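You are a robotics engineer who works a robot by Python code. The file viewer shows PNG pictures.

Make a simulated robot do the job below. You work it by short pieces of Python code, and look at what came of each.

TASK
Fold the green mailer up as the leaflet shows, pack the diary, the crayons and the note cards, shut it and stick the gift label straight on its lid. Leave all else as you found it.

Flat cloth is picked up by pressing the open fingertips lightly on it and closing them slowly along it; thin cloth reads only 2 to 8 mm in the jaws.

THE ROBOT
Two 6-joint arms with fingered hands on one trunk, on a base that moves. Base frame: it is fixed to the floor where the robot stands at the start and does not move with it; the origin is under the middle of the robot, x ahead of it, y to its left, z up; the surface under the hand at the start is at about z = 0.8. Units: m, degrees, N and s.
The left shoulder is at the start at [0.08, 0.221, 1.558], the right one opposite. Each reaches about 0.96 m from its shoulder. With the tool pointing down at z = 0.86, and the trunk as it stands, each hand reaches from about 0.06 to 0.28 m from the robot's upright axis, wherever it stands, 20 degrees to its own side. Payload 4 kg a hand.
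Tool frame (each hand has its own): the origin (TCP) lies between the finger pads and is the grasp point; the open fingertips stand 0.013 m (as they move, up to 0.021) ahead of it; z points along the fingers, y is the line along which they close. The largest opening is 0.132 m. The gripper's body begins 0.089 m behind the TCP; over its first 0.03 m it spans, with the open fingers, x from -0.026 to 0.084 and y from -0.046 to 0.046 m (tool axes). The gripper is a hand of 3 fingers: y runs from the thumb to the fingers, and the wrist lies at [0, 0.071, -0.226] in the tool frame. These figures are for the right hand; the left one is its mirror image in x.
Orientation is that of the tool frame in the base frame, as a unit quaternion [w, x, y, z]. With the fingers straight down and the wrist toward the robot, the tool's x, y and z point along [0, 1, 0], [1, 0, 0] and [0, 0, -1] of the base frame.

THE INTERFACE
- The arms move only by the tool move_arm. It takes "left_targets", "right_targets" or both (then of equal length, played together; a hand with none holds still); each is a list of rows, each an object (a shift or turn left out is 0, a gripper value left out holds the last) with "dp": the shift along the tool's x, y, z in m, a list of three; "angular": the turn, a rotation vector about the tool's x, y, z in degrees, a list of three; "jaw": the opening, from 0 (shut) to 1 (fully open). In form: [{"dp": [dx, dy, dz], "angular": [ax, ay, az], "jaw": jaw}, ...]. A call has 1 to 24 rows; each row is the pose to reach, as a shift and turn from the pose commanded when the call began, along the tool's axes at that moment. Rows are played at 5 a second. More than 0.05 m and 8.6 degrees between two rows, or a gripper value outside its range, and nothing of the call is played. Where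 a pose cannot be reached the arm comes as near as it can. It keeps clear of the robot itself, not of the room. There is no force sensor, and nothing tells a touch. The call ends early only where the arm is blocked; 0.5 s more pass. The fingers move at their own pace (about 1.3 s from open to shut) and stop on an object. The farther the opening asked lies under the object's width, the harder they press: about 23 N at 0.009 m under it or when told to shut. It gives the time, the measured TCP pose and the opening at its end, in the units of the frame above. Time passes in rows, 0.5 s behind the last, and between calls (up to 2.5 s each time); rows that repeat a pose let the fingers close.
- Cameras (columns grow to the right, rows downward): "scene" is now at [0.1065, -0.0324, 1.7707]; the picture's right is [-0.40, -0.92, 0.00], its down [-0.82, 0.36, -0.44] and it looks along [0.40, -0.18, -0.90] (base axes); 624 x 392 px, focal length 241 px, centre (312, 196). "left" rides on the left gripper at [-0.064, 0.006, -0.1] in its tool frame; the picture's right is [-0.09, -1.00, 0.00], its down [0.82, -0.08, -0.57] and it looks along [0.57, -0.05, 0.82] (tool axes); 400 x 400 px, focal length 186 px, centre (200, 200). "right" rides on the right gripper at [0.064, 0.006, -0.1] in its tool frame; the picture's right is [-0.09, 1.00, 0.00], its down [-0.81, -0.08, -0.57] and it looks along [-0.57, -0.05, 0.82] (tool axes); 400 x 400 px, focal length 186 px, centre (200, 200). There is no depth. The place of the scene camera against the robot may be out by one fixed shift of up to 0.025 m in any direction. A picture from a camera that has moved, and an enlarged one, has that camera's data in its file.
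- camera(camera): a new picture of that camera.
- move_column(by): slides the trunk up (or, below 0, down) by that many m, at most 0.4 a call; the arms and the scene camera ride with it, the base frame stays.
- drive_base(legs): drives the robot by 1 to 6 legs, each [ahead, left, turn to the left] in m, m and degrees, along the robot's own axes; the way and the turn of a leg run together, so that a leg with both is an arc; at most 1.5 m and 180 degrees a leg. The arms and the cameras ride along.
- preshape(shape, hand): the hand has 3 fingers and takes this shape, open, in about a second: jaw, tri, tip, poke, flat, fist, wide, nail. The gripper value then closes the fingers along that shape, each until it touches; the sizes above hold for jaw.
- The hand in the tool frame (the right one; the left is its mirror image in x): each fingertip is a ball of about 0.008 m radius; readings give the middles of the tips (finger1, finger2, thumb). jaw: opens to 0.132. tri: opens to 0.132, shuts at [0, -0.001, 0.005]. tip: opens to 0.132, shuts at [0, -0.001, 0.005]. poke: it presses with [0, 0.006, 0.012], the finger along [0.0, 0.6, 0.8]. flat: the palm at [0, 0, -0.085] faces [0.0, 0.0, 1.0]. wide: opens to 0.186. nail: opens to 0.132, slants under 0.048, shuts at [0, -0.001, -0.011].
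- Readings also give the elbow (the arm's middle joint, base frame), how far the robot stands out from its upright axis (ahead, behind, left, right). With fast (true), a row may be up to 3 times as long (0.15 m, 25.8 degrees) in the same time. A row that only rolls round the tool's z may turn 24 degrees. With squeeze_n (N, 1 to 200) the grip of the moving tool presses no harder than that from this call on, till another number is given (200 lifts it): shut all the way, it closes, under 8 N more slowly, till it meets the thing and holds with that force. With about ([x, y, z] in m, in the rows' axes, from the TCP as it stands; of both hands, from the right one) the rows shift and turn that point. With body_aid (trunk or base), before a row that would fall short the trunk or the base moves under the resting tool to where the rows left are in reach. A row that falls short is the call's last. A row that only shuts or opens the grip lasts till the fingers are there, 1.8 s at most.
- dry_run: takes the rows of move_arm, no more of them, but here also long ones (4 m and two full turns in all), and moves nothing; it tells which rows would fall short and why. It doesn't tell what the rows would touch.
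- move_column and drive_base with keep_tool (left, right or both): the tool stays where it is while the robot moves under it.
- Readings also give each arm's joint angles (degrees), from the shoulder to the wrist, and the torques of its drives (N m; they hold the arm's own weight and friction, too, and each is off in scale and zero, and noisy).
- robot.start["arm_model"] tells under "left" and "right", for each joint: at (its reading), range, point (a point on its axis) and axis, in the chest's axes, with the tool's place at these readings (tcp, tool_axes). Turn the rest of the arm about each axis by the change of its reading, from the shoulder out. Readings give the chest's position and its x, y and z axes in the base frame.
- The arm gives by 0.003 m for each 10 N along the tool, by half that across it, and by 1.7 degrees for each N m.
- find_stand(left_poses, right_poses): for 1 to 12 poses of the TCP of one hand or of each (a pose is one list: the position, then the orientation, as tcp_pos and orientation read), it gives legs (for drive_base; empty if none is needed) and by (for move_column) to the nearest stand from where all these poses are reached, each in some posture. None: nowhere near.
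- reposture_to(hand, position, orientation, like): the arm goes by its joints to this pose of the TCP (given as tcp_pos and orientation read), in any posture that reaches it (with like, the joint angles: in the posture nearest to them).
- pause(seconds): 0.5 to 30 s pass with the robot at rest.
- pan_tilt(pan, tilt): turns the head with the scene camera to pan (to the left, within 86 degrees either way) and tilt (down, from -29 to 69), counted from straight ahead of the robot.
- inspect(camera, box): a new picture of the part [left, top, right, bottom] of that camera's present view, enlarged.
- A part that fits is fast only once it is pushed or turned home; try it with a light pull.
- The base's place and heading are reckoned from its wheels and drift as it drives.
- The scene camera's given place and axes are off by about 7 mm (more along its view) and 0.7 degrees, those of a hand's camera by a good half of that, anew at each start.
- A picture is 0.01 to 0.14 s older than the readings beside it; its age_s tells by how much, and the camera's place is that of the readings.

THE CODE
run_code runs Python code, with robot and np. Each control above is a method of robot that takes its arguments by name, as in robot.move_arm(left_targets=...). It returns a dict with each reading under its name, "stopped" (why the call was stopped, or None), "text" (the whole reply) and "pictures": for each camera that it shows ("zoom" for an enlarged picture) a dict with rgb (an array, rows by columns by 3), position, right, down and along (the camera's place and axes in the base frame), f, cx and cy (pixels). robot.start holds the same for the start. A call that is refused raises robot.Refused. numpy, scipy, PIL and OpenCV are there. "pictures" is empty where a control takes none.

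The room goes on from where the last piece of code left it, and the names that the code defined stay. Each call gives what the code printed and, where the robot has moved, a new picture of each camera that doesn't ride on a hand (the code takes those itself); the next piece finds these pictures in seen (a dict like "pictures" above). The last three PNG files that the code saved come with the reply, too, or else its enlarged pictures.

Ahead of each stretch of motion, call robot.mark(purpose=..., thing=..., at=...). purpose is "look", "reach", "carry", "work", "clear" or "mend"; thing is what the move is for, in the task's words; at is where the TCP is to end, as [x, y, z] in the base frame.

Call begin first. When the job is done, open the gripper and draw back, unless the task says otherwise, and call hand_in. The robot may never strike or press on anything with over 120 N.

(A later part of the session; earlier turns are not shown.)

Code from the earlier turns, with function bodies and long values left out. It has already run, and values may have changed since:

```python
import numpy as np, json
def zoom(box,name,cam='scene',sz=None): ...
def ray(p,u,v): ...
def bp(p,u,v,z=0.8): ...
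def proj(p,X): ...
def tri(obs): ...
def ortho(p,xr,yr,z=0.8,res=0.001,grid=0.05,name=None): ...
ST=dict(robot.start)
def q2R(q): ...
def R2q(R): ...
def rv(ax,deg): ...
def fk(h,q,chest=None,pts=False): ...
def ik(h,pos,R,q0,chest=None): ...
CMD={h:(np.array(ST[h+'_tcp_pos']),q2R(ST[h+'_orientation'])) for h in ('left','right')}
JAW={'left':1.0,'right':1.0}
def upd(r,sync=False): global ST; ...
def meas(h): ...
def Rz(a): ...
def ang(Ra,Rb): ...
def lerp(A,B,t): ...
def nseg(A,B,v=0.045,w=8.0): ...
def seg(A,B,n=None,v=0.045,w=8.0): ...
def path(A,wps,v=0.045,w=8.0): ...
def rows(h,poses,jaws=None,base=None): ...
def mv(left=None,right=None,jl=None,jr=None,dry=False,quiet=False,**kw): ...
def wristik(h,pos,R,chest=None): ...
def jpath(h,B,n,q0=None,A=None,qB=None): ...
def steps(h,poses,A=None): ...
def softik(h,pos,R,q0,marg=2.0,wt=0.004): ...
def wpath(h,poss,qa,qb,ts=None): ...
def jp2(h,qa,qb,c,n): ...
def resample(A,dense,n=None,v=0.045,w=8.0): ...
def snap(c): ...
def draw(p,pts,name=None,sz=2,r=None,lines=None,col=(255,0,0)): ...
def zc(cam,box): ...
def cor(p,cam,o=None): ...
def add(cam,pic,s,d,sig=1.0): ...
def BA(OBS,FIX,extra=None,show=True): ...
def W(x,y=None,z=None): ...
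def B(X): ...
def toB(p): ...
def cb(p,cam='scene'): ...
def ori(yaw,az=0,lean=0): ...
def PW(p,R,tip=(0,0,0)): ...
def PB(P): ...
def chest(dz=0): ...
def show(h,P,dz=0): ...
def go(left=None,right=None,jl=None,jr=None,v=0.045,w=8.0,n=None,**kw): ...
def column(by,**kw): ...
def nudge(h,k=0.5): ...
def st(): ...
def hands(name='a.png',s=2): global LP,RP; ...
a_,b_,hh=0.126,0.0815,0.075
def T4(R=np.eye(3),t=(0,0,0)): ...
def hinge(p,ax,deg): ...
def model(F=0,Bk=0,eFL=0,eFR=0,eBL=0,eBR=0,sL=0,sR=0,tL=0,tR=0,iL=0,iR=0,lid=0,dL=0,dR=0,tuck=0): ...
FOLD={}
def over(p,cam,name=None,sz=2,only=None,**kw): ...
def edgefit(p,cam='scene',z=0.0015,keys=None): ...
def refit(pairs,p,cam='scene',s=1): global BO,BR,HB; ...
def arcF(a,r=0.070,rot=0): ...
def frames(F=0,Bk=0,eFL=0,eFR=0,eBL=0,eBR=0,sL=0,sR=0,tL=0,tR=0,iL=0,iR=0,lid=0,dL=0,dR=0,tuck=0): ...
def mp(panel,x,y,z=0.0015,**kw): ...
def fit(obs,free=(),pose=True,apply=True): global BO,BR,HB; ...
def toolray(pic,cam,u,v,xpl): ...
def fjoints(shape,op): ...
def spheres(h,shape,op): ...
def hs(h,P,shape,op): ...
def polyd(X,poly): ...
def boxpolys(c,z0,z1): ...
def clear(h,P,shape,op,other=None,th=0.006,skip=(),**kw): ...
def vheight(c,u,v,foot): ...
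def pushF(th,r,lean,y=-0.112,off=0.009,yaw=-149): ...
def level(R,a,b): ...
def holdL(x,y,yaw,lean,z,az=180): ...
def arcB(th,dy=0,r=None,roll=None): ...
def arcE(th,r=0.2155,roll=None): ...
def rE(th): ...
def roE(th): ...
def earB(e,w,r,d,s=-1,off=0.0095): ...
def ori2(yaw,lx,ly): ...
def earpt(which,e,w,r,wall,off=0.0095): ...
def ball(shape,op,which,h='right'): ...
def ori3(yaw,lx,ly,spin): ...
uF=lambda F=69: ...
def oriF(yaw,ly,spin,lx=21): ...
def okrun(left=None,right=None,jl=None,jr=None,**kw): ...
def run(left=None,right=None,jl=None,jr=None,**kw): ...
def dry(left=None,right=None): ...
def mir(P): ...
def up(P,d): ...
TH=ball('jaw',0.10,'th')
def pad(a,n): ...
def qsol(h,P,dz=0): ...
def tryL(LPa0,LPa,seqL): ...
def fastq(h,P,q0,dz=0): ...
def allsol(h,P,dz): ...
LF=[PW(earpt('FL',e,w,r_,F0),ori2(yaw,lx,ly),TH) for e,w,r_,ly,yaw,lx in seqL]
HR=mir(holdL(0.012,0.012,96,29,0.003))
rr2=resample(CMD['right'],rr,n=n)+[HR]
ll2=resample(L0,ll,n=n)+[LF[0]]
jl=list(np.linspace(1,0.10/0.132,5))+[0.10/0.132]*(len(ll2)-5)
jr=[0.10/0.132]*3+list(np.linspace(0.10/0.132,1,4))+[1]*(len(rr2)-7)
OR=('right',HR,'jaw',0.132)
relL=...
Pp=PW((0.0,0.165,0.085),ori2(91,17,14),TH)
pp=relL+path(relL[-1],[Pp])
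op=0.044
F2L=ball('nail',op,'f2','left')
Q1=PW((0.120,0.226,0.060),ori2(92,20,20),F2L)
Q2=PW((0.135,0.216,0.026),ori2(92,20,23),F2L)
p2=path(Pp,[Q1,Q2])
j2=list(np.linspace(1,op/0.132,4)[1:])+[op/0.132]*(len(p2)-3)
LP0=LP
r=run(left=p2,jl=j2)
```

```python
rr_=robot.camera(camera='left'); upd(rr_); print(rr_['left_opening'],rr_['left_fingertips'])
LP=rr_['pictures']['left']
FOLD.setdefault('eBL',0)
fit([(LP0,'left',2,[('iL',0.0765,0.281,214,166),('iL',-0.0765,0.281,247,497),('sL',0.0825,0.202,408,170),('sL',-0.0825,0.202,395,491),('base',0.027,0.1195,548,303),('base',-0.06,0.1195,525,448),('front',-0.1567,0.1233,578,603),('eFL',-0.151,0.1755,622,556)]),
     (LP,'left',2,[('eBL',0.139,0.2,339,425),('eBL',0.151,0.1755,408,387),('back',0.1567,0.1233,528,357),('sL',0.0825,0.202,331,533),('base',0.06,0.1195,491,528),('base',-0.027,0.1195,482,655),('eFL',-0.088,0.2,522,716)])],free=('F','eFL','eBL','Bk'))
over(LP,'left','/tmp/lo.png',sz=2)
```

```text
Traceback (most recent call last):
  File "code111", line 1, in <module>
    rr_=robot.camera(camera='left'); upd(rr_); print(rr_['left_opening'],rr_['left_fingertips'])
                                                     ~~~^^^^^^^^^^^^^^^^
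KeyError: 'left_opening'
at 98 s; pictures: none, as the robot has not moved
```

```python
LP=rr_['pictures']['left']
FOLD.setdefault('eBL',0)
fit([(LP0,'left',2,[('iL',0.0765,0.281,214,166),('iL',-0.0765,0.281,247,497),('sL',0.0825,0.202,408,170),('sL',-0.0825,0.202,395,491),('base',0.027,0.1195,548,303),('base',-0.06,0.1195,525,448),('front',-0.1567,0.1233,578,603),('eFL',-0.151,0.1755,622,556)]),
     (LP,'left',2,[('eBL',0.139,0.2,339,425),('eBL',0.151,0.1755,408,387),('back',0.1567,0.1233,528,357),('sL',0.0825,0.202,331,533),('base',0.06,0.1195,491,528),('base',-0.027,0.1195,482,655),('eFL',-0.088,0.2,522,716)])],free=('F','eFL','eBL','Bk'))
over(LP,'left','/tmp/lo.png',sz=2)
```

```text
shift [-0.0016 -0.0004  0.0966] {'F': np.float64(62.2), 'eFL': np.float64(86.8), 'eBL': np.float64(1.2), 'Bk': np.float64(16.9)} res mm [-0.1 -0.7  0.9  2.5 -0.1  0.2 -0.1  1.7 -0.8  0.1 -0.7 -0.6 -0.6  1.3  1.5 -0.9  0.8 -0.3  0.8 -0.9  0.3 -0.3  0.3 -0.7 -1.1 -1.  -0.8 -1.1 -0.8
  0.7]
BO [ 0.4439 -0.5426  0.801 ] -2.9946918136195175
at 98 s; pictures: lo.png
```

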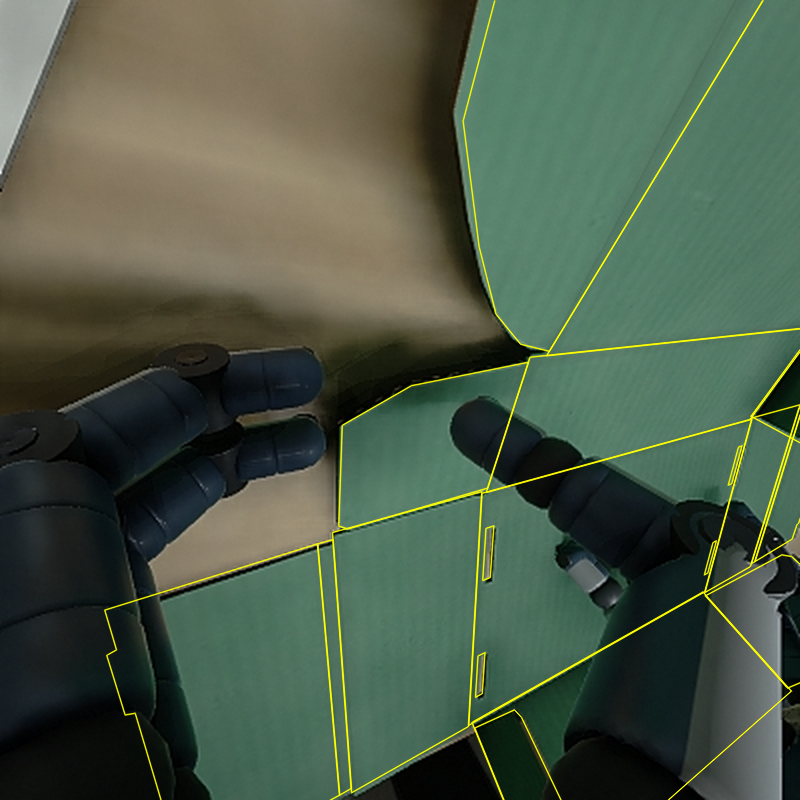

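```python
FOLD.update(Bk=16,eBL=1)
seq=[((0.135,0.212,0.0095),92,20,23,1,16),
 ((0.135,0.200,0.0085),92,20,23,1,16),
 ((0.135,0.190,0.0105),92,20,23,4,17)]
for e,wall,r_,w,ly,lx in [(15,18,0.065,0.048,23,20),(35,19,0.063,0.046,22,19),(60,19,0.062,0.042,18,18),(85,19,0.061,0.037,14,17),(110,18,0.060,0.033,12,16),(134,18,0.059,0.032,11,15),(155,17,0.058,0.032,12,14),(171,17,0.058,0.032,14,14)]:
    seq.append((tuple(earpt('BL',e,w,r_,wall)),92,lx,ly,e,wall))
pp=[]
for p,yaw,lx,ly,e,wall in seq:
    P=PW(p,ori2(yaw,lx,ly),F2L); pp.append(P)
    print(np.round(p,3),e,wall,clear('left',P,'nail',op,other=OR,th=0.003,eBL=e,Bk=wall))
robot.mark(purpose='work',thing='fold in the left back ear',at=[float(v) for v in pp[-1][0]])
r=run(left=pp)
st()
hands('/tmp/h.png')
over(LP,'left','/tmp/lo.png',sz=2,eBL=170,Bk=16)
```

```text
[0.135 0.212 0.01 ] 1 16 ['table-f2tip 1']
[0.135 0.2   0.008] 1 16 ['eBL-f2tip 1', 'eBL-f2dist 3', 'table-f2tip -0']
[0.135 0.19  0.01 ] 4 17 ['eBL-f2dist 2', 'table-f2tip 2']
[0.125 0.189 0.023] 15 18 ['eBL-f2tip 2', 'eBL-f2dist 2']
[0.116 0.18  0.043] 35 19 ['eBL-f2tip 1', 'eBL-f1tip 2']
[0.105 0.163 0.061] 60 19 ['eBL-f2tip 2', 'eBL-f1tip 3']
[0.097 0.138 0.07 ] 85 19 ['eBL-f2tip 1', 'eBL-f1tip 2']
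[0.094 0.112 0.068] 110 18 ['eBL-f2tip 1', 'eBL-f1tip 2']
[0.097 0.089 0.058] 134 18 ['eBL-f1tip 1', 'eBL-f2tip 1']
[0.102 0.075 0.042] 155 17 ['eBL-f1tip 1', 'eBL-f2tip 1', 'HAND block-cam 34']
[0.107 0.068 0.028] 171 17 ['eBL-f1tip 0', 'eBL-f2tip 1', 'HAND block-cam 35']
left pos [ 0.5684 -0.5148  0.8313] err [ 0.0027 -0.0022  0.0019] angerr 0.2 open 0.0442 q [-9.9, 6.5, 0.0, 77.5, 55.0, -66.6, 82.7]
left B [0.1229 0.0343 0.0303] tips [[-0.0122, 0.0292, -0.011], [0.0113, 0.0304, -0.011], [-0.0001, -0.0316, -0.0117]] tq [-0.01, 11.29, -1.63, 8.13, 0.77, 0.17, -0.01]
right B [ 0.0175 -0.0123  0.0178] tips [[0.0119, 0.0743, 0.0057], [-0.0123, 0.0735, 0.0057], [-0.0001, -0.0753, 0.003]] tq [1.3, 2.16, -2.55, 2.95, -0.29, -0.55, 0.37]
at 100 s; pictures: scene, h.png, lo.png
```

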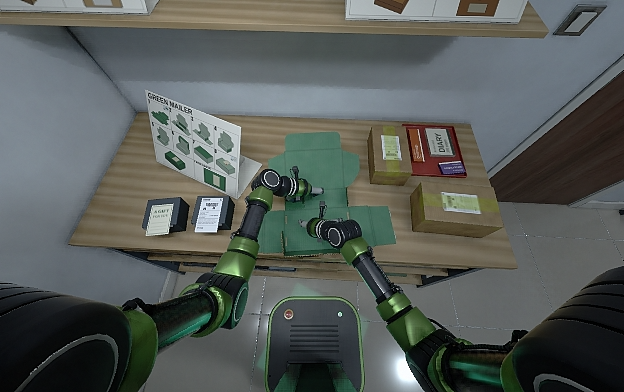

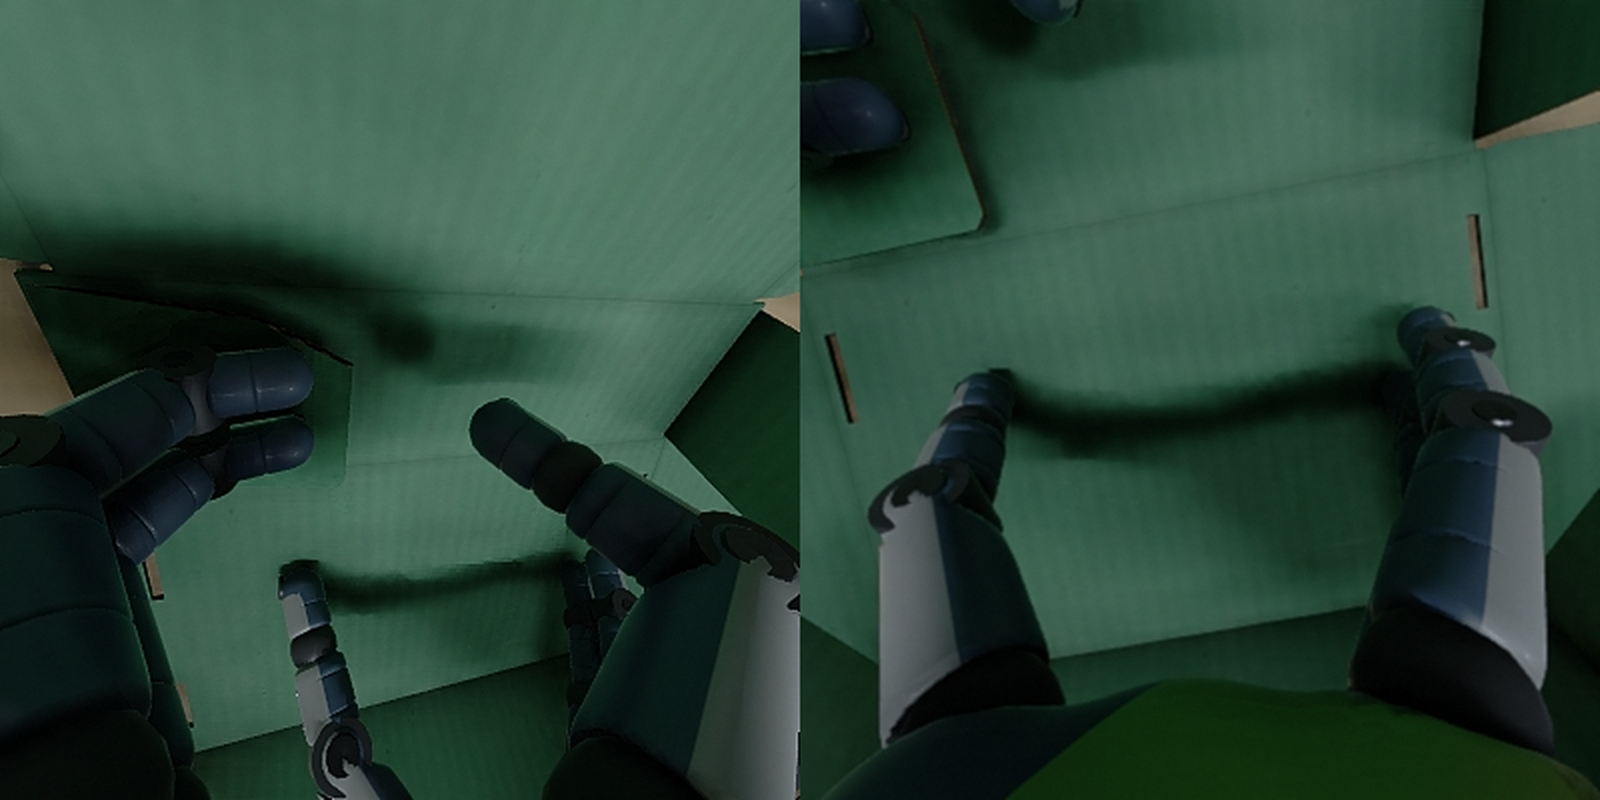

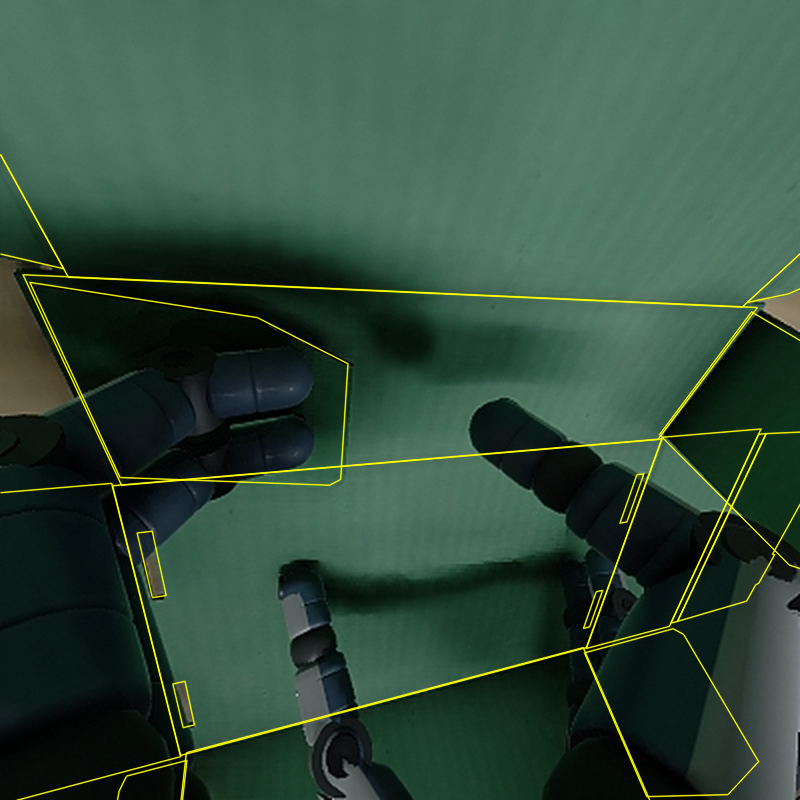

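```python
PIN=np.array([0,0,-0.011])
def pinB(th,beta,w=0.029,r=0.056,y=0.1233,dz=0,ly=0):
    a=np.radians(th); p=np.array([b_+w*np.cos(a)-r*np.sin(a),y,0.001+w*np.sin(a)+r*np.cos(a)+dz])
    return PW(p,ori2(90,beta,ly),PIN)
back=[PW(earpt('BL',e,w,r_,16),ori2(91,lx,ly),F2L) for e,w,r_,lx,ly in [(145,0.028,0.058,11,10),(116,0.023,0.058,7,6),(88,0.019,0.058,3,3)]]+[pinB(16,0)]
FOLD.update(eBL=88)
for P,e in zip(back,(145,116,88,88)): print(PB(P)[0],clear('left',P,'nail',0.044,other=OR,th=0.005,eBL=e),np.round(qsol('left',P)))
for th,be in [(16,0),(25,3),(38,8),(50,14),(60,19),(70,25),(80,31),(90,36),(90,47)]:
    P=pinB(th,be)
    print(th,be,PB(P)[0],[c for c in clear('left',P,'nail',0.002,other=OR,th=0.012,Bk=th,lid=14+th/10,eBL=90) if not c.startswith('eBL')],np.round(qsol('left',P)), clear('right',HR,'jaw',0.132,th=0.012,Bk=th,lid=14+th/10,skip=('base',))[:3])
```

```text
[0.1104 0.0501 0.0456] ['eBL-f1tip -0', 'eBL-f2tip 2', 'HAND block-cam 37'] [-10.   6.   0.  82.  49. -72.  90.]
[0.1014 0.0757 0.0559] ['eBL-f1tip 0', 'eBL-f2tip 2'] [ -8.   6.   0.  86.  45. -78.  95.]
[0.0968 0.1045 0.0535] ['eBL-f2tip 2', 'eBL-f1tip 2'] [ -6.   7.   0.  85.  42. -83.  97.]
[0.0939 0.1233 0.0518] [] [ -5.   8.   0.  84.  40. -87.  97.]
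16 0 [0.0939 0.1233 0.0518] [] [ -5.   8.   0.  84.  40. -87.  97.] ['table-thtip -6']
25 3 [0.0847 0.1233 0.053 ] [] [ -5.   5.   0.  88.  39. -85.  96.] ['table-thtip -6']
38 8 [0.0714 0.1233 0.0521] [] [ -6.   0.   0.  93.  39. -81.  94.] ['table-thtip -6']
50 14 [0.0599 0.1233 0.0485] ['HAND thprox-thprox 40'] [ -6.  -5.   0.  97.  39. -75.  90.] ['table-thtip -6']
60 19 [0.0511 0.1233 0.0437] ['HAND thprox-thprox 27'] [ -7.  -9.   0. 100.  39. -69.  86.] ['table-thtip -6']
70 25 [0.0434 0.1233 0.0374] ['HAND thprox-thprox 14'] [ -8. -13.   0. 101.  40. -62.  81.] ['table-thtip -6']
80 31 [0.0371 0.1233 0.0299] ['eFL-block 12', 'HAND thprox-thprox 3'] [-10. -17.   0. 101.  42. -54.  75.] ['table-thtip -6']
90 36 [0.032  0.1233 0.0211] ['lid-cam 7', 'eFL-palm -5', 'eFL-neck 5', 'eFL-block 7', 'dL-cam 2', 'HAND thprox-thprox -5'] [-11. -19.   0.  99.  45. -47.  68.] ['lid-cam 4', 'table-thtip -6']
90 47 [0.0335 0.1233 0.0225] ['eFL-palm -18', 'eFL-neck -10', 'eFL-block 6', 'sL-f2tip 11', 'HAND thprox-thprox -6'] [-13. -22.   0.  96.  56. -34.  51.] ['lid-cam 4', 'table-thtip -6']
at 100 s; pictures: none, as the robot has not moved
```

```python
def pinB(th,beta,w=0.025,r=0.049,y=0.1233,dz=0,ly=0):
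    a=np.radians(th); p=np.array([b_+w*np.cos(a)-r*np.sin(a),y,0.001+w*np.sin(a)+r*np.cos(a)+dz])
    return PW(p,ori2(90,beta,ly),PIN)
back=[PW(earpt('BL',e,w,r_,16),ori2(91,lx,ly),F2L) for e,w,r_,lx,ly in [(145,0.027,0.056,10,10),(116,0.021,0.054,6,6),(88,0.016,0.053,1,3)]]+[pinB(16,-3)]
for th,be in [(16,-3),(30,3),(45,10),(58,17),(72,26),(82,34),(90,41)]:
    P=pinB(th,be)
    print(th,be,PB(P)[0],[c for c in clear('left',P,'nail',0.002,other=OR,th=0.012,Bk=th,lid=14+th/10,eBL=90,F=62 if th<75 else 90) if not c.startswith('eBL')],np.round(qsol('left',P)))
robot.mark(purpose='reach',thing='left back ear, as a handle for the back wall',at=[float(v) for v in back[-1][0]])
r=run(left=back)
hands('/tmp/h.png')
over(LP,'left','/tmp/lo.png',sz=2)
st()
```

```text
16 -3 [0.0914 0.1233 0.044 ] [] [ -4.  10.   0.  80.  40. -88.  98.]
30 3 [0.0792 0.1233 0.045 ] [] [ -5.   4.   0.  87.  39. -84.  96.]
45 10 [0.0664 0.1233 0.0425] [] [ -6.  -2.   0.  93.  39. -78.  92.]
58 17 [0.0564 0.1233 0.0376] ['HAND thprox-thprox 29'] [ -7.  -7.   0.  97.  39. -71.  87.]
72 26 [0.0474 0.1233 0.03  ] ['HAND thprox-thprox 12'] [ -8. -13.   0.  99.  41. -60.  79.]
82 34 [0.0426 0.1233 0.0235] ['dL-cam 10', 'HAND thprox-thprox 2'] [-10. -17.   0.  98.  44. -50.  71.]
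90 41 [0.0397 0.1233 0.0177] ['base-f2tip 9', 'front-block 3', 'lid-cam 11', 'eFL-palm 1', 'eFL-block 5', 'eFL-neck 10', 'sL-f2tip 8', 'sL-f2dist 11', 'dL-cam 7', 'table-f2tip 10', 'HAND thprox-thprox -4'] [-11. -19.   0.  96.  50. -41.  61.]
left pos [ 0.5433 -0.4246  0.8449] err [ 0.0017 -0.0003 -0.0001] angerr 0.2 open 0.0436 q [-4.2, 9.6, 0.0, 81.0, 40.2, -88.2, 97.9]
left B [0.0931 0.1231 0.0439] tips [[-0.0117, 0.03, -0.011], [0.0113, 0.0304, -0.011], [-0.0001, -0.0316, -0.0117]] tq [-1.59, 12.72, -0.81, 7.64, 0.44, -0.19, 0.09]
right B [ 0.0175 -0.0125  0.0178] tips [[0.0119, 0.0743, 0.0057], [-0.0123, 0.0735, 0.0057], [-0.0003, -0.0752, 0.0038]] tq [1.99, 1.47, -2.84, 2.79, -0.24, -0.62, 0.24]
at 102 s; pictures: scene, h.png, lo.png
```

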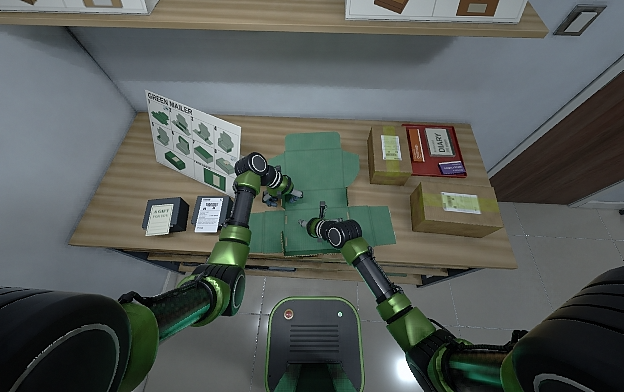

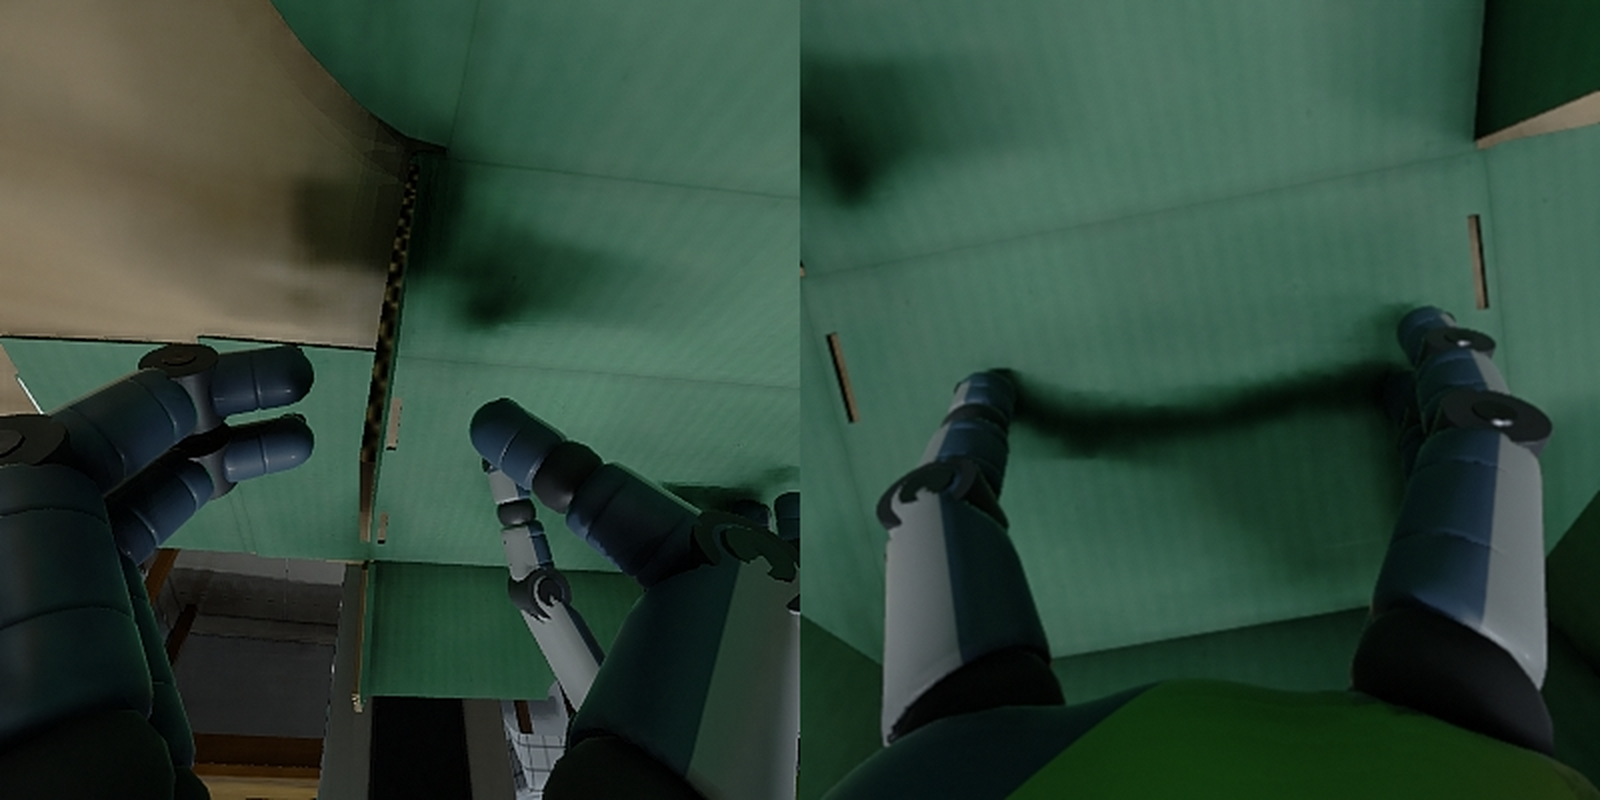

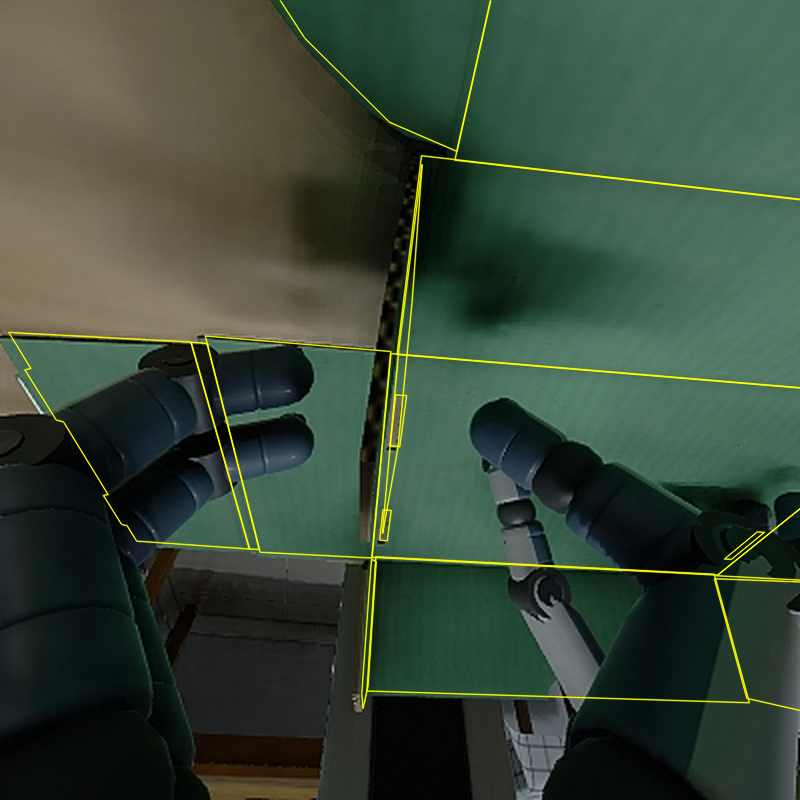

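```python
P0=CMD['left']
robot.mark(purpose='work',thing='raise the back wall by its ear',at=[float(v) for v in pinB(58,17)[0]])
pp=[P0]+[pinB(th,be) for th,be in [(23,0),(32,4),(41,8),(50,13),(58,17)]]
r=run(left=pp,jl=0.0)
st(); print(ST['left_opening'])
hands('/tmp/h.png')
over(LP,'left','/tmp/lo.png',sz=2,Bk=58,lid=20,eBL=90)
zp=zoom([230,100,410,270],'/tmp/z1.png',sz=2)
```

```text
left pos [ 0.5101 -0.4225  0.8409] err [ 0.0035 -0.0001  0.0023] angerr 0.5 open 0.0 q [-6.7, -7.4, 0.0, 97.9, 39.0, -70.8, 86.8]
left B [0.0599 0.1234 0.0399] tips [[-0.0116, 0.0068, -0.0118], [0.0116, 0.0072, -0.0098], [0.0002, -0.0076, -0.0146]] tq [-1.48, 0.88, -1.36, 7.04, 1.19, -1.54, 0.73]
right B [ 0.0169 -0.013   0.0168] tips [[0.0119, 0.0743, 0.0057], [-0.0123, 0.0735, 0.0057], [-0.0001, -0.0747, 0.0045]] tq [1.62, 2.14, -2.66, 3.41, -0.14, -0.36, 0.27]
0.0
at 105 s; pictures: scene, h.png, lo.png, z1.png
```

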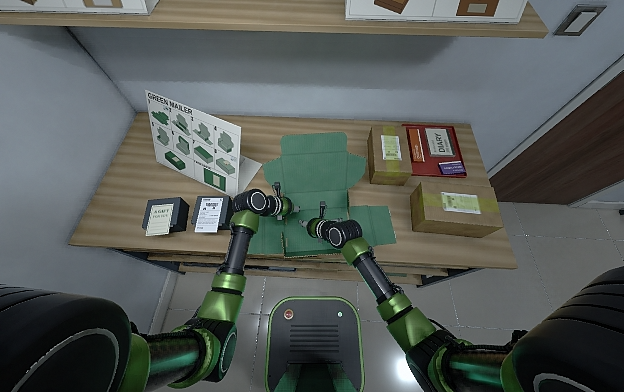

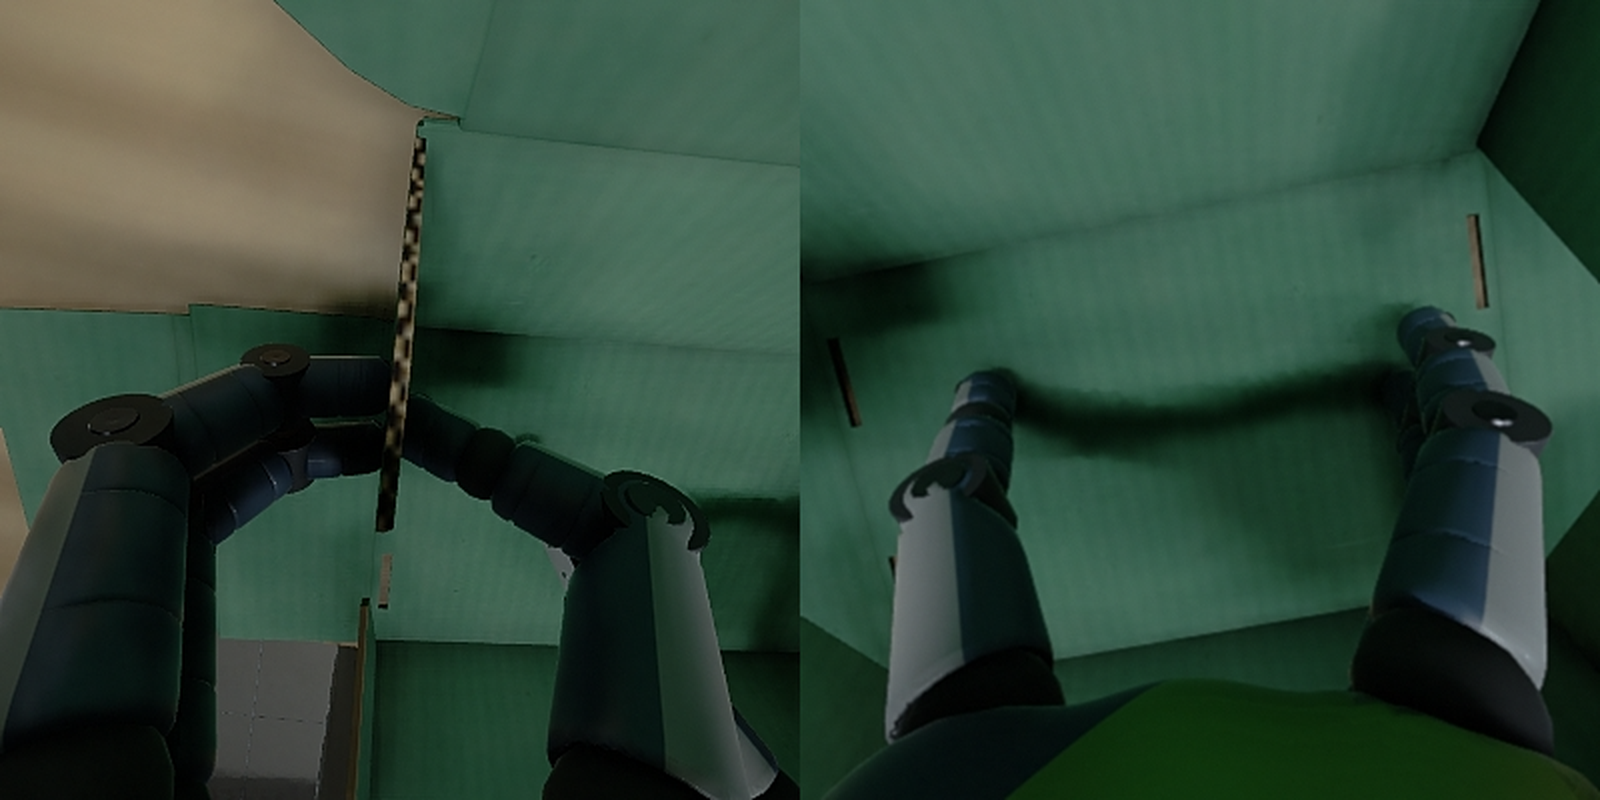

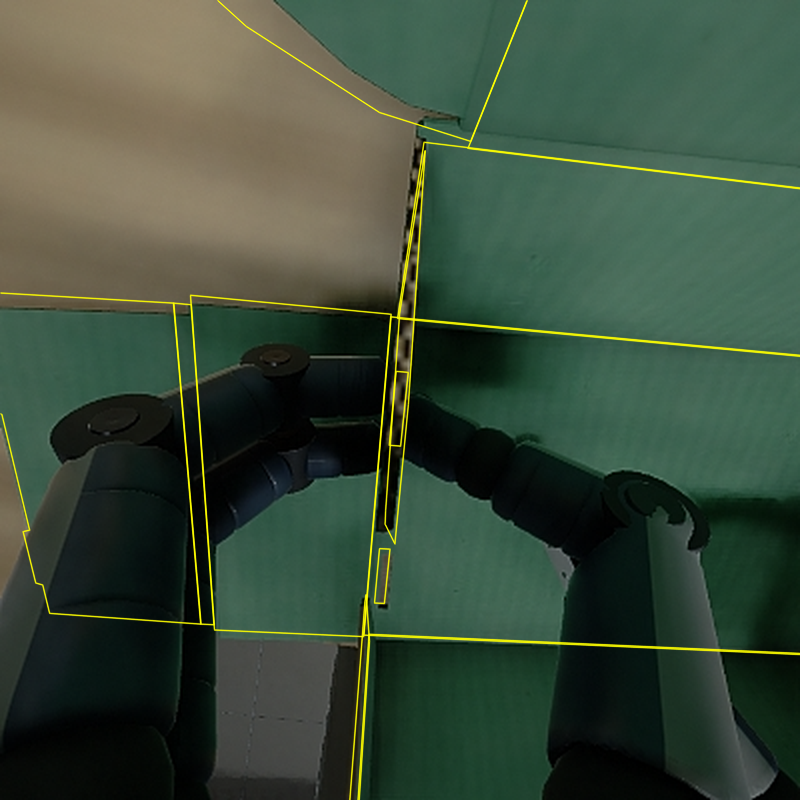

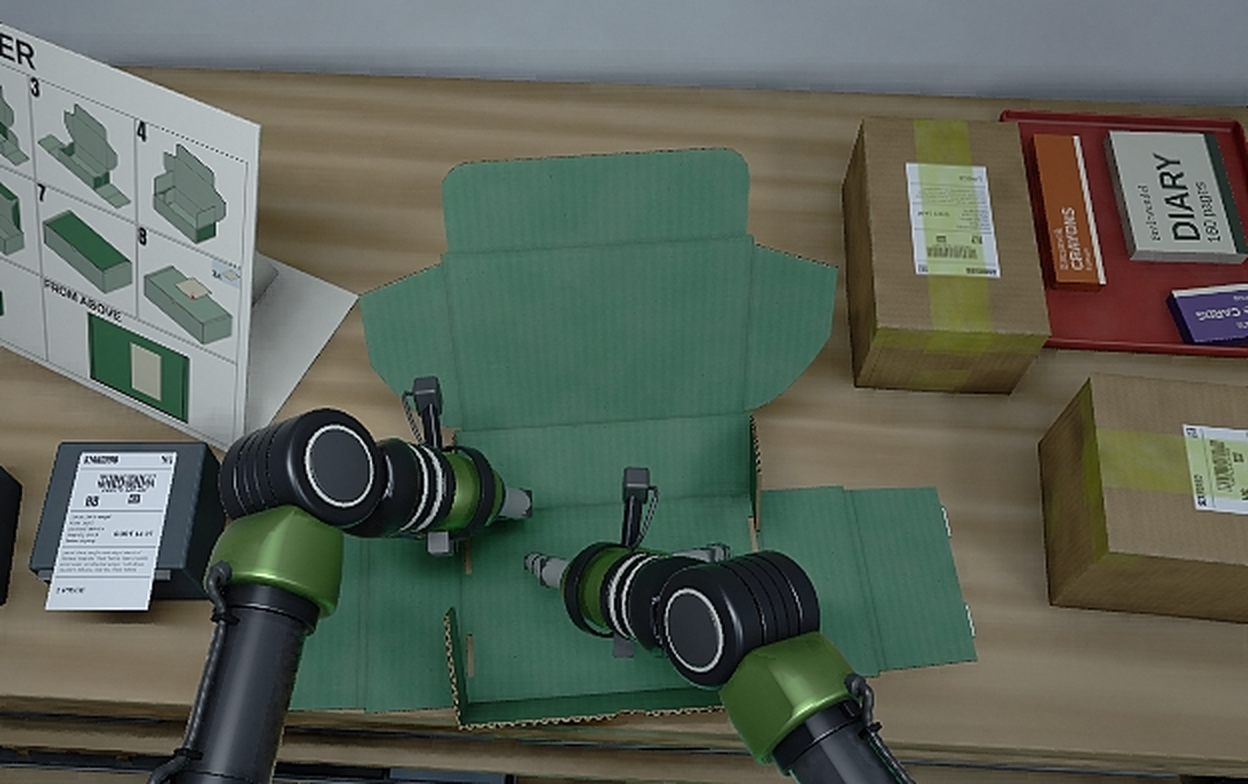

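```python
FOLD.update(Bk=50,lid=12,eBL=90,tuck=0,dL=0)
sc=zp['rgb'].shape; print(sc)
fit([(LP,'left',2,[('back',0.1567,0.1233,420,123),('lid',0.1567,0.1145,461,128),('sL',0.0825,0.202,190,305),('base',-0.06,0.1195,385,608),('eBL',0.139,0.2,385,530)]),
     (RP,'right',2,[('base',0.0815,-0.1233,678,147),('base',0.06,-0.1195,673,215),('base',0.027,-0.1195,683,308),('base',0.06,0.1195,33,338),('base',0.027,0.1195,55,426)]),
     (zp,'scene',2,[('lid',0.3167,0.1145,441,254),('lid',0.3167,-0.1145,754,237),('dL',0.288,0.181,358,297),('dR',0.288,-0.181,838,268),('back',0.1567,-0.1233,755,415),('iR',0.0765,-0.281,936,488),('iR',-0.0765,-0.281,977,660),('tuck',0.3865,0.09,472,162),('tuck',0.3865,-0.09,722,149)])],free=('Bk','lid','tuck'))
over(zp,'scene','/tmp/zo.png',sz=2)
over(LP,'left','/tmp/lo.png',sz=2)
```

```text
(392, 624, 3)
shift [ 0.     -0.001   0.8438] {'Bk': np.float64(53.5), 'lid': np.float64(10.6), 'tuck': np.float64(-2.0)} res mm [-0.   1.   0.4  0.9  0.3 -0.8 -1.2 -1.6  2.  -0.4 -1.   1.7 -0.6  0.1 -0.7 -0.8  3.6 -0.3  4.3 -1.7  1.7  1.3 -1.   0.8  0.4 -1.2 -0.2 -0.2 -2.1
 -0.6 -1.8 -0.2 -1.6  1.2 -3.1  0.1  0.7 -0.6]
BO [ 0.4438 -0.5436  0.801 ] -2.1508791378771415
at 105 s; pictures: zo.png, lo.png
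```

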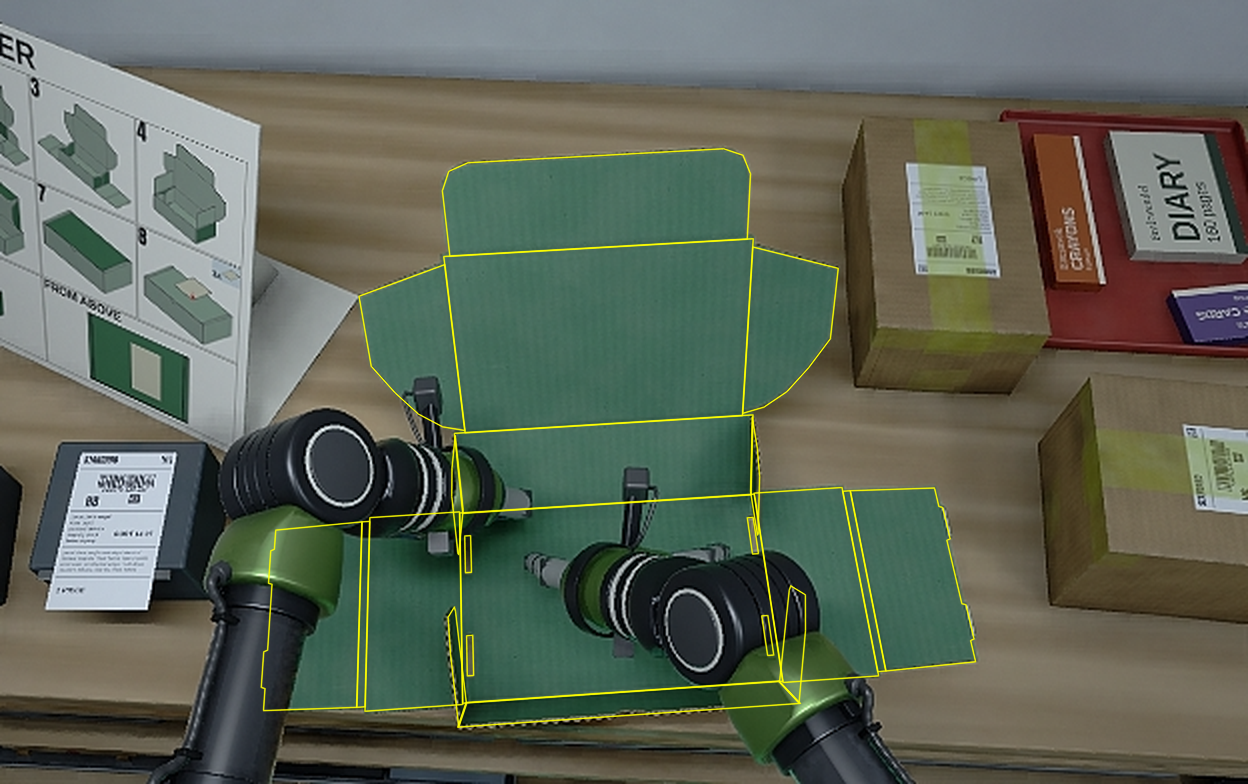

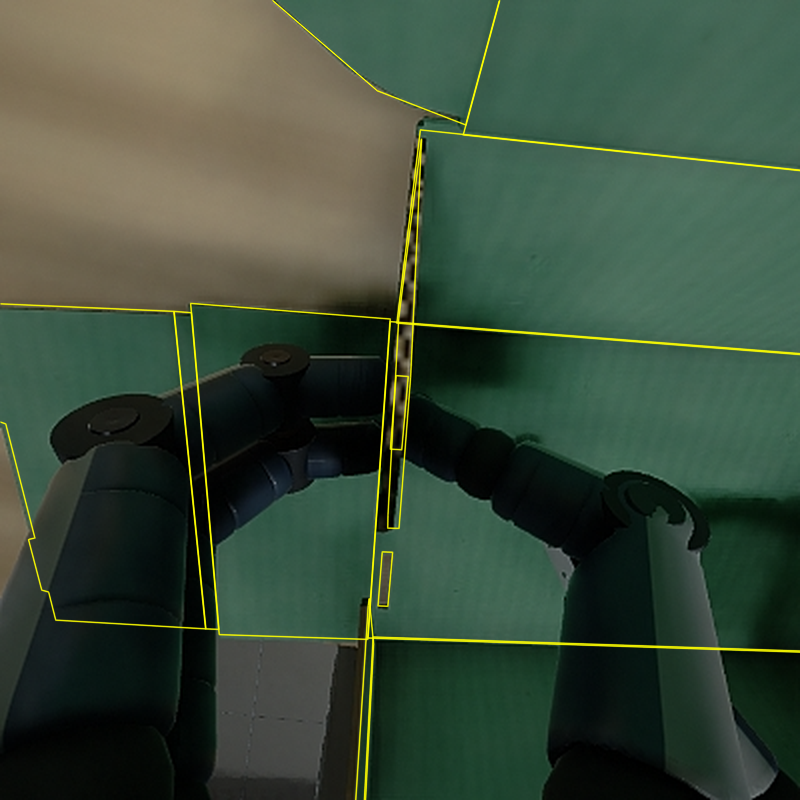

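```python
print(PB(meas('left'))[0]+PB(meas('left'))[1]@PIN, PB(CMD['left'])[0]+PB(CMD['left'])[1]@PIN)
o=0.07; FFj=ball('jaw',o,'f2')
def Rfront(x,z,y=-0.022,yaw=-150,lx=8,ly=0): return PW((x,y,z),ori2(yaw,lx,ly),FFj)
R0=CMD['right']
rw=[up(R0,(-0.003,-0.003,0.04)),PW((-0.03,-0.03,0.105),ori2(-112,22,0)),Rfront(-0.105,0.097,lx=10,yaw=-140),Rfront(-0.133,0.080),Rfront(-0.128,0.050)]
rr=path(R0,rw)
ll=[pinB(th,be,w=0.026,r=0.048,y=0.1228) for th,be in [(58,19),(62,21),(66,23),(70,25),(73,27)]]
ll=pad(ll,len(rr))
jr=[1,1]+list(np.linspace(1,o/0.132,5))+[o/0.132]*(len(rr)-7)
for a,b,j,th in zip(ll,rr,jr,pad([58,62,66,70,73],len(rr))):
    print(PB(b)[0],clear('right',b,'jaw',j*0.132,other=('left',a,'nail',0.002),th=0.01,Bk=th),np.round(qsol('right',b)))
push=[Rfront(x,0.053) for x in (-0.112,-0.100,-0.0925)]
for b,F in zip(push,(72,83,90)): print(PB(b)[0],clear('right',b,'jaw',o,other=('left',pinB(90,41),'nail',0.002),th=0.01,Bk=90,F=F),np.round(qsol('right',b)))
print(okrun(left=pad(ll,len(rr)+3),right=rr+push))
```

```text
[0.0584 0.1236 0.0504] [0.055  0.1235 0.0482]
[ 0.0135 -0.0143  0.0498] ['HAND thmid-thprox 14'] [-28. -14.   0. 103.  27. -51.  99.]
[-0.001  -0.0195  0.0682] ['HAND thtip-thprox 11'] [-27. -16.   0. 108.  27. -51. 105.]
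[-0.0155 -0.0248  0.0866] ['HAND thtip-thprox 17'] [-26. -19.   0. 113.  28. -52. 111.]
[-0.03  -0.03   0.105] ['HAND thmid-palm 35'] [-25. -21.   0. 118.  28. -52. 117.]
[-0.039  -0.0234  0.106 ] ['HAND thmid-palm 35'] [-28. -22.   0. 119.  22. -50. 130.]
[-0.0479 -0.0168  0.107 ] ['HAND thmid-palm 37'] [-31. -22.   0. 119.  14. -49. 144.]
[-0.0569 -0.0102  0.108 ] ['HAND thmid-palm 39'] [-34. -21.   0. 120.   7. -50. 158.]
[-0.0658 -0.0036  0.109 ] ['HAND thmid-palm 39'] [-37. -21.   0. 120.   1. -51. 170.]
Traceback (most recent call last):
  File "code118", line 11, in <module>
    print(PB(b)[0],clear('right',b,'jaw',j*0.132,other=('left',a,'nail',0.002),th=0.01,Bk=th),np.round(qsol('right',b)))
                                                                                              ~~~~~~~~^^^^^^^^^^^^^^^^^
TypeError: loop of ufunc does not support argument 0 of type NoneType which has no callable rint method
at 105 s; pictures: none, as the robot has not moved
```

```python
o=0.07; FFj=ball('jaw',o,'f1')
def Rfront(x,z,y=-0.052,yaw=-120,lx=4,ly=-4): return PW((x,y,z),ori2(yaw,lx,ly),FFj)
rw=[up(R0,(-0.003,-0.008,0.04)),PW((-0.03,-0.03,0.105),ori2(-106,20,-1)),Rfront(-0.108,0.095,lx=8,yaw=-117),Rfront(-0.131,0.080),Rfront(-0.126,0.050)]
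rr=path(R0,rw)
ll=[pinB(th,be,w=0.026,r=0.048,y=0.1233) for th,be in [(58,18),(60,20),(64,22),(69,25),(73,27)]]
ll=pad(ll,len(rr))
jr=[1,1]+list(np.linspace(1,o/0.132,4))+[o/0.132]*(len(rr)-6)
def rq(h,P):
    q=qsol(h,P); return None if q is None else np.round(q).astype(int).tolist()
for a,b,j,th in zip(ll,rr,jr,pad([58,60,64,69,73],len(rr))):
    print(PB(b)[0],clear('right',b,'jaw',j*0.132,other=('left',a,'nail',0.002),th=0.01,Bk=th),rq('right',b))
push=[Rfront(x,0.053) for x in (-0.112,-0.100,-0.0925)]
for b,F in zip(push,(72,83,90)): print(PB(b)[0],clear('right',b,'jaw',o,other=('left',pinB(90,41),'nail',0.002),th=0.01,Bk=90,F=F),rq('right',b))
print(okrun(left=pad(ll,len(rr)+3),right=rr+push))
```

```text
[ 0.0135 -0.0193  0.0498] ['HAND thmid-thprox 17'] [-27, -14, 0, 103, 27, -51, 98]
[-0.0083 -0.0247  0.0774] ['HAND thtip-thprox 19'] [-25, -17, 0, 110, 30, -55, 104]
[-0.03  -0.03   0.105] ['HAND thdist-palm 34'] [-23, -20, 0, 117, 33, -59, 110]
[-0.0535 -0.0229  0.1047] ['HAND thmid-palm 39'] [-25, -21, 0, 119, 31, -59, 118]
[-0.0769 -0.0158  0.1045] [] [-27, -23, 0, 121, 29, -59, 126]
[-0.1004 -0.0087  0.1042] [] [-29, -24, 0, 122, 28, -58, 134]
[-0.1205 -0.0092  0.0888] [] [-30, -26, 0, 121, 27, -58, 139]
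[-0.1155 -0.0092  0.0588] ['front-f1dist 5', 'front-f1mid 5', 'front-thtip 7'] [-30, -25, 0, 115, 29, -54, 136]
[-0.1015 -0.0092  0.0618] ['front-f1mid 3', 'front-f1dist 3', 'front-f1tip 5', 'HAND thprox-palm 39'] [-28, -23, 0, 114, 29, -55, 135]
[-0.0895 -0.0092  0.0618] ['front-f1tip 4', 'front-f1mid 4', 'front-f1dist 5', 'HAND thprox-palm 33'] [-27, -21, 0, 113, 30, -56, 134]
[-0.082  -0.0092  0.0618] ['front-f1tip 3', 'front-f1dist 5', 'front-f1mid 6', 'HAND thprox-palm 31'] [-27, -20, 0, 112, 30, -57, 134]
True
at 105 s; pictures: scene
```

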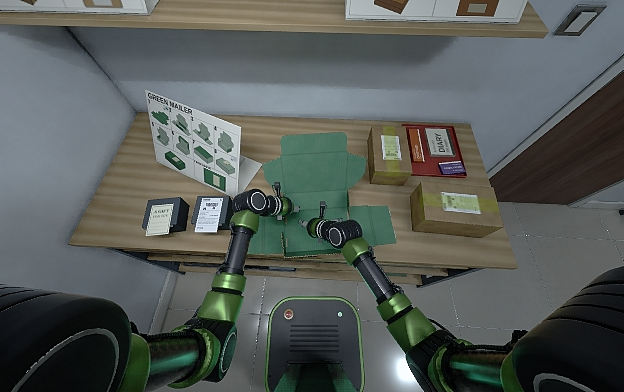

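```python
robot.mark(purpose='reach',thing='front wall of the green mailer',at=[float(v) for v in rr[-1][0]])
r=run(left=ll,right=rr,jl=0.0,jr=jr,squeeze_n=11)
st()
hands('/tmp/h.png')
over(LP,'left','/tmp/lo.png',sz=2,Bk=72,lid=12)
zp=zoom([230,100,410,270],'/tmp/z1.png',sz=2)
over(zp,'scene','/tmp/zo.png',sz=2,Bk=72,lid=12)
```

```text
left pos [ 0.4982 -0.423   0.8355] err [ 0.0016 -0.0008  0.0044] angerr 0.7 open 0.0 q [-8.9, -14.4, 0.0, 100.8, 40.5, -57.9, 79.2]
right pos [ 0.3276 -0.5488  0.8609] err [-0.0005 -0.0003  0.0011] angerr 0.3 open 0.0701 q [-30.8, -25.2, 0.0, 115.8, 27.9, -53.4, 136.8]
left B [0.0498 0.1226 0.0345] tips [[-0.0127, 0.006, -0.0117], [0.0119, 0.0082, -0.011], [-0.0001, -0.0075, -0.0124]] tq [-0.44, -0.26, -1.39, 4.77, 0.33, -0.65, 0.51]
right B [-0.116  -0.0095  0.0599] tips [[0.0117, 0.0421, 0.0042], [-0.012, 0.042, 0.0037], [-0.0007, -0.0436, 0.003]] tq [1.22, 2.23, -2.35, 9.13, 0.09, 0.47, -0.05]
at 107 s; pictures: scene, lo.png, z1.png, zo.png
```

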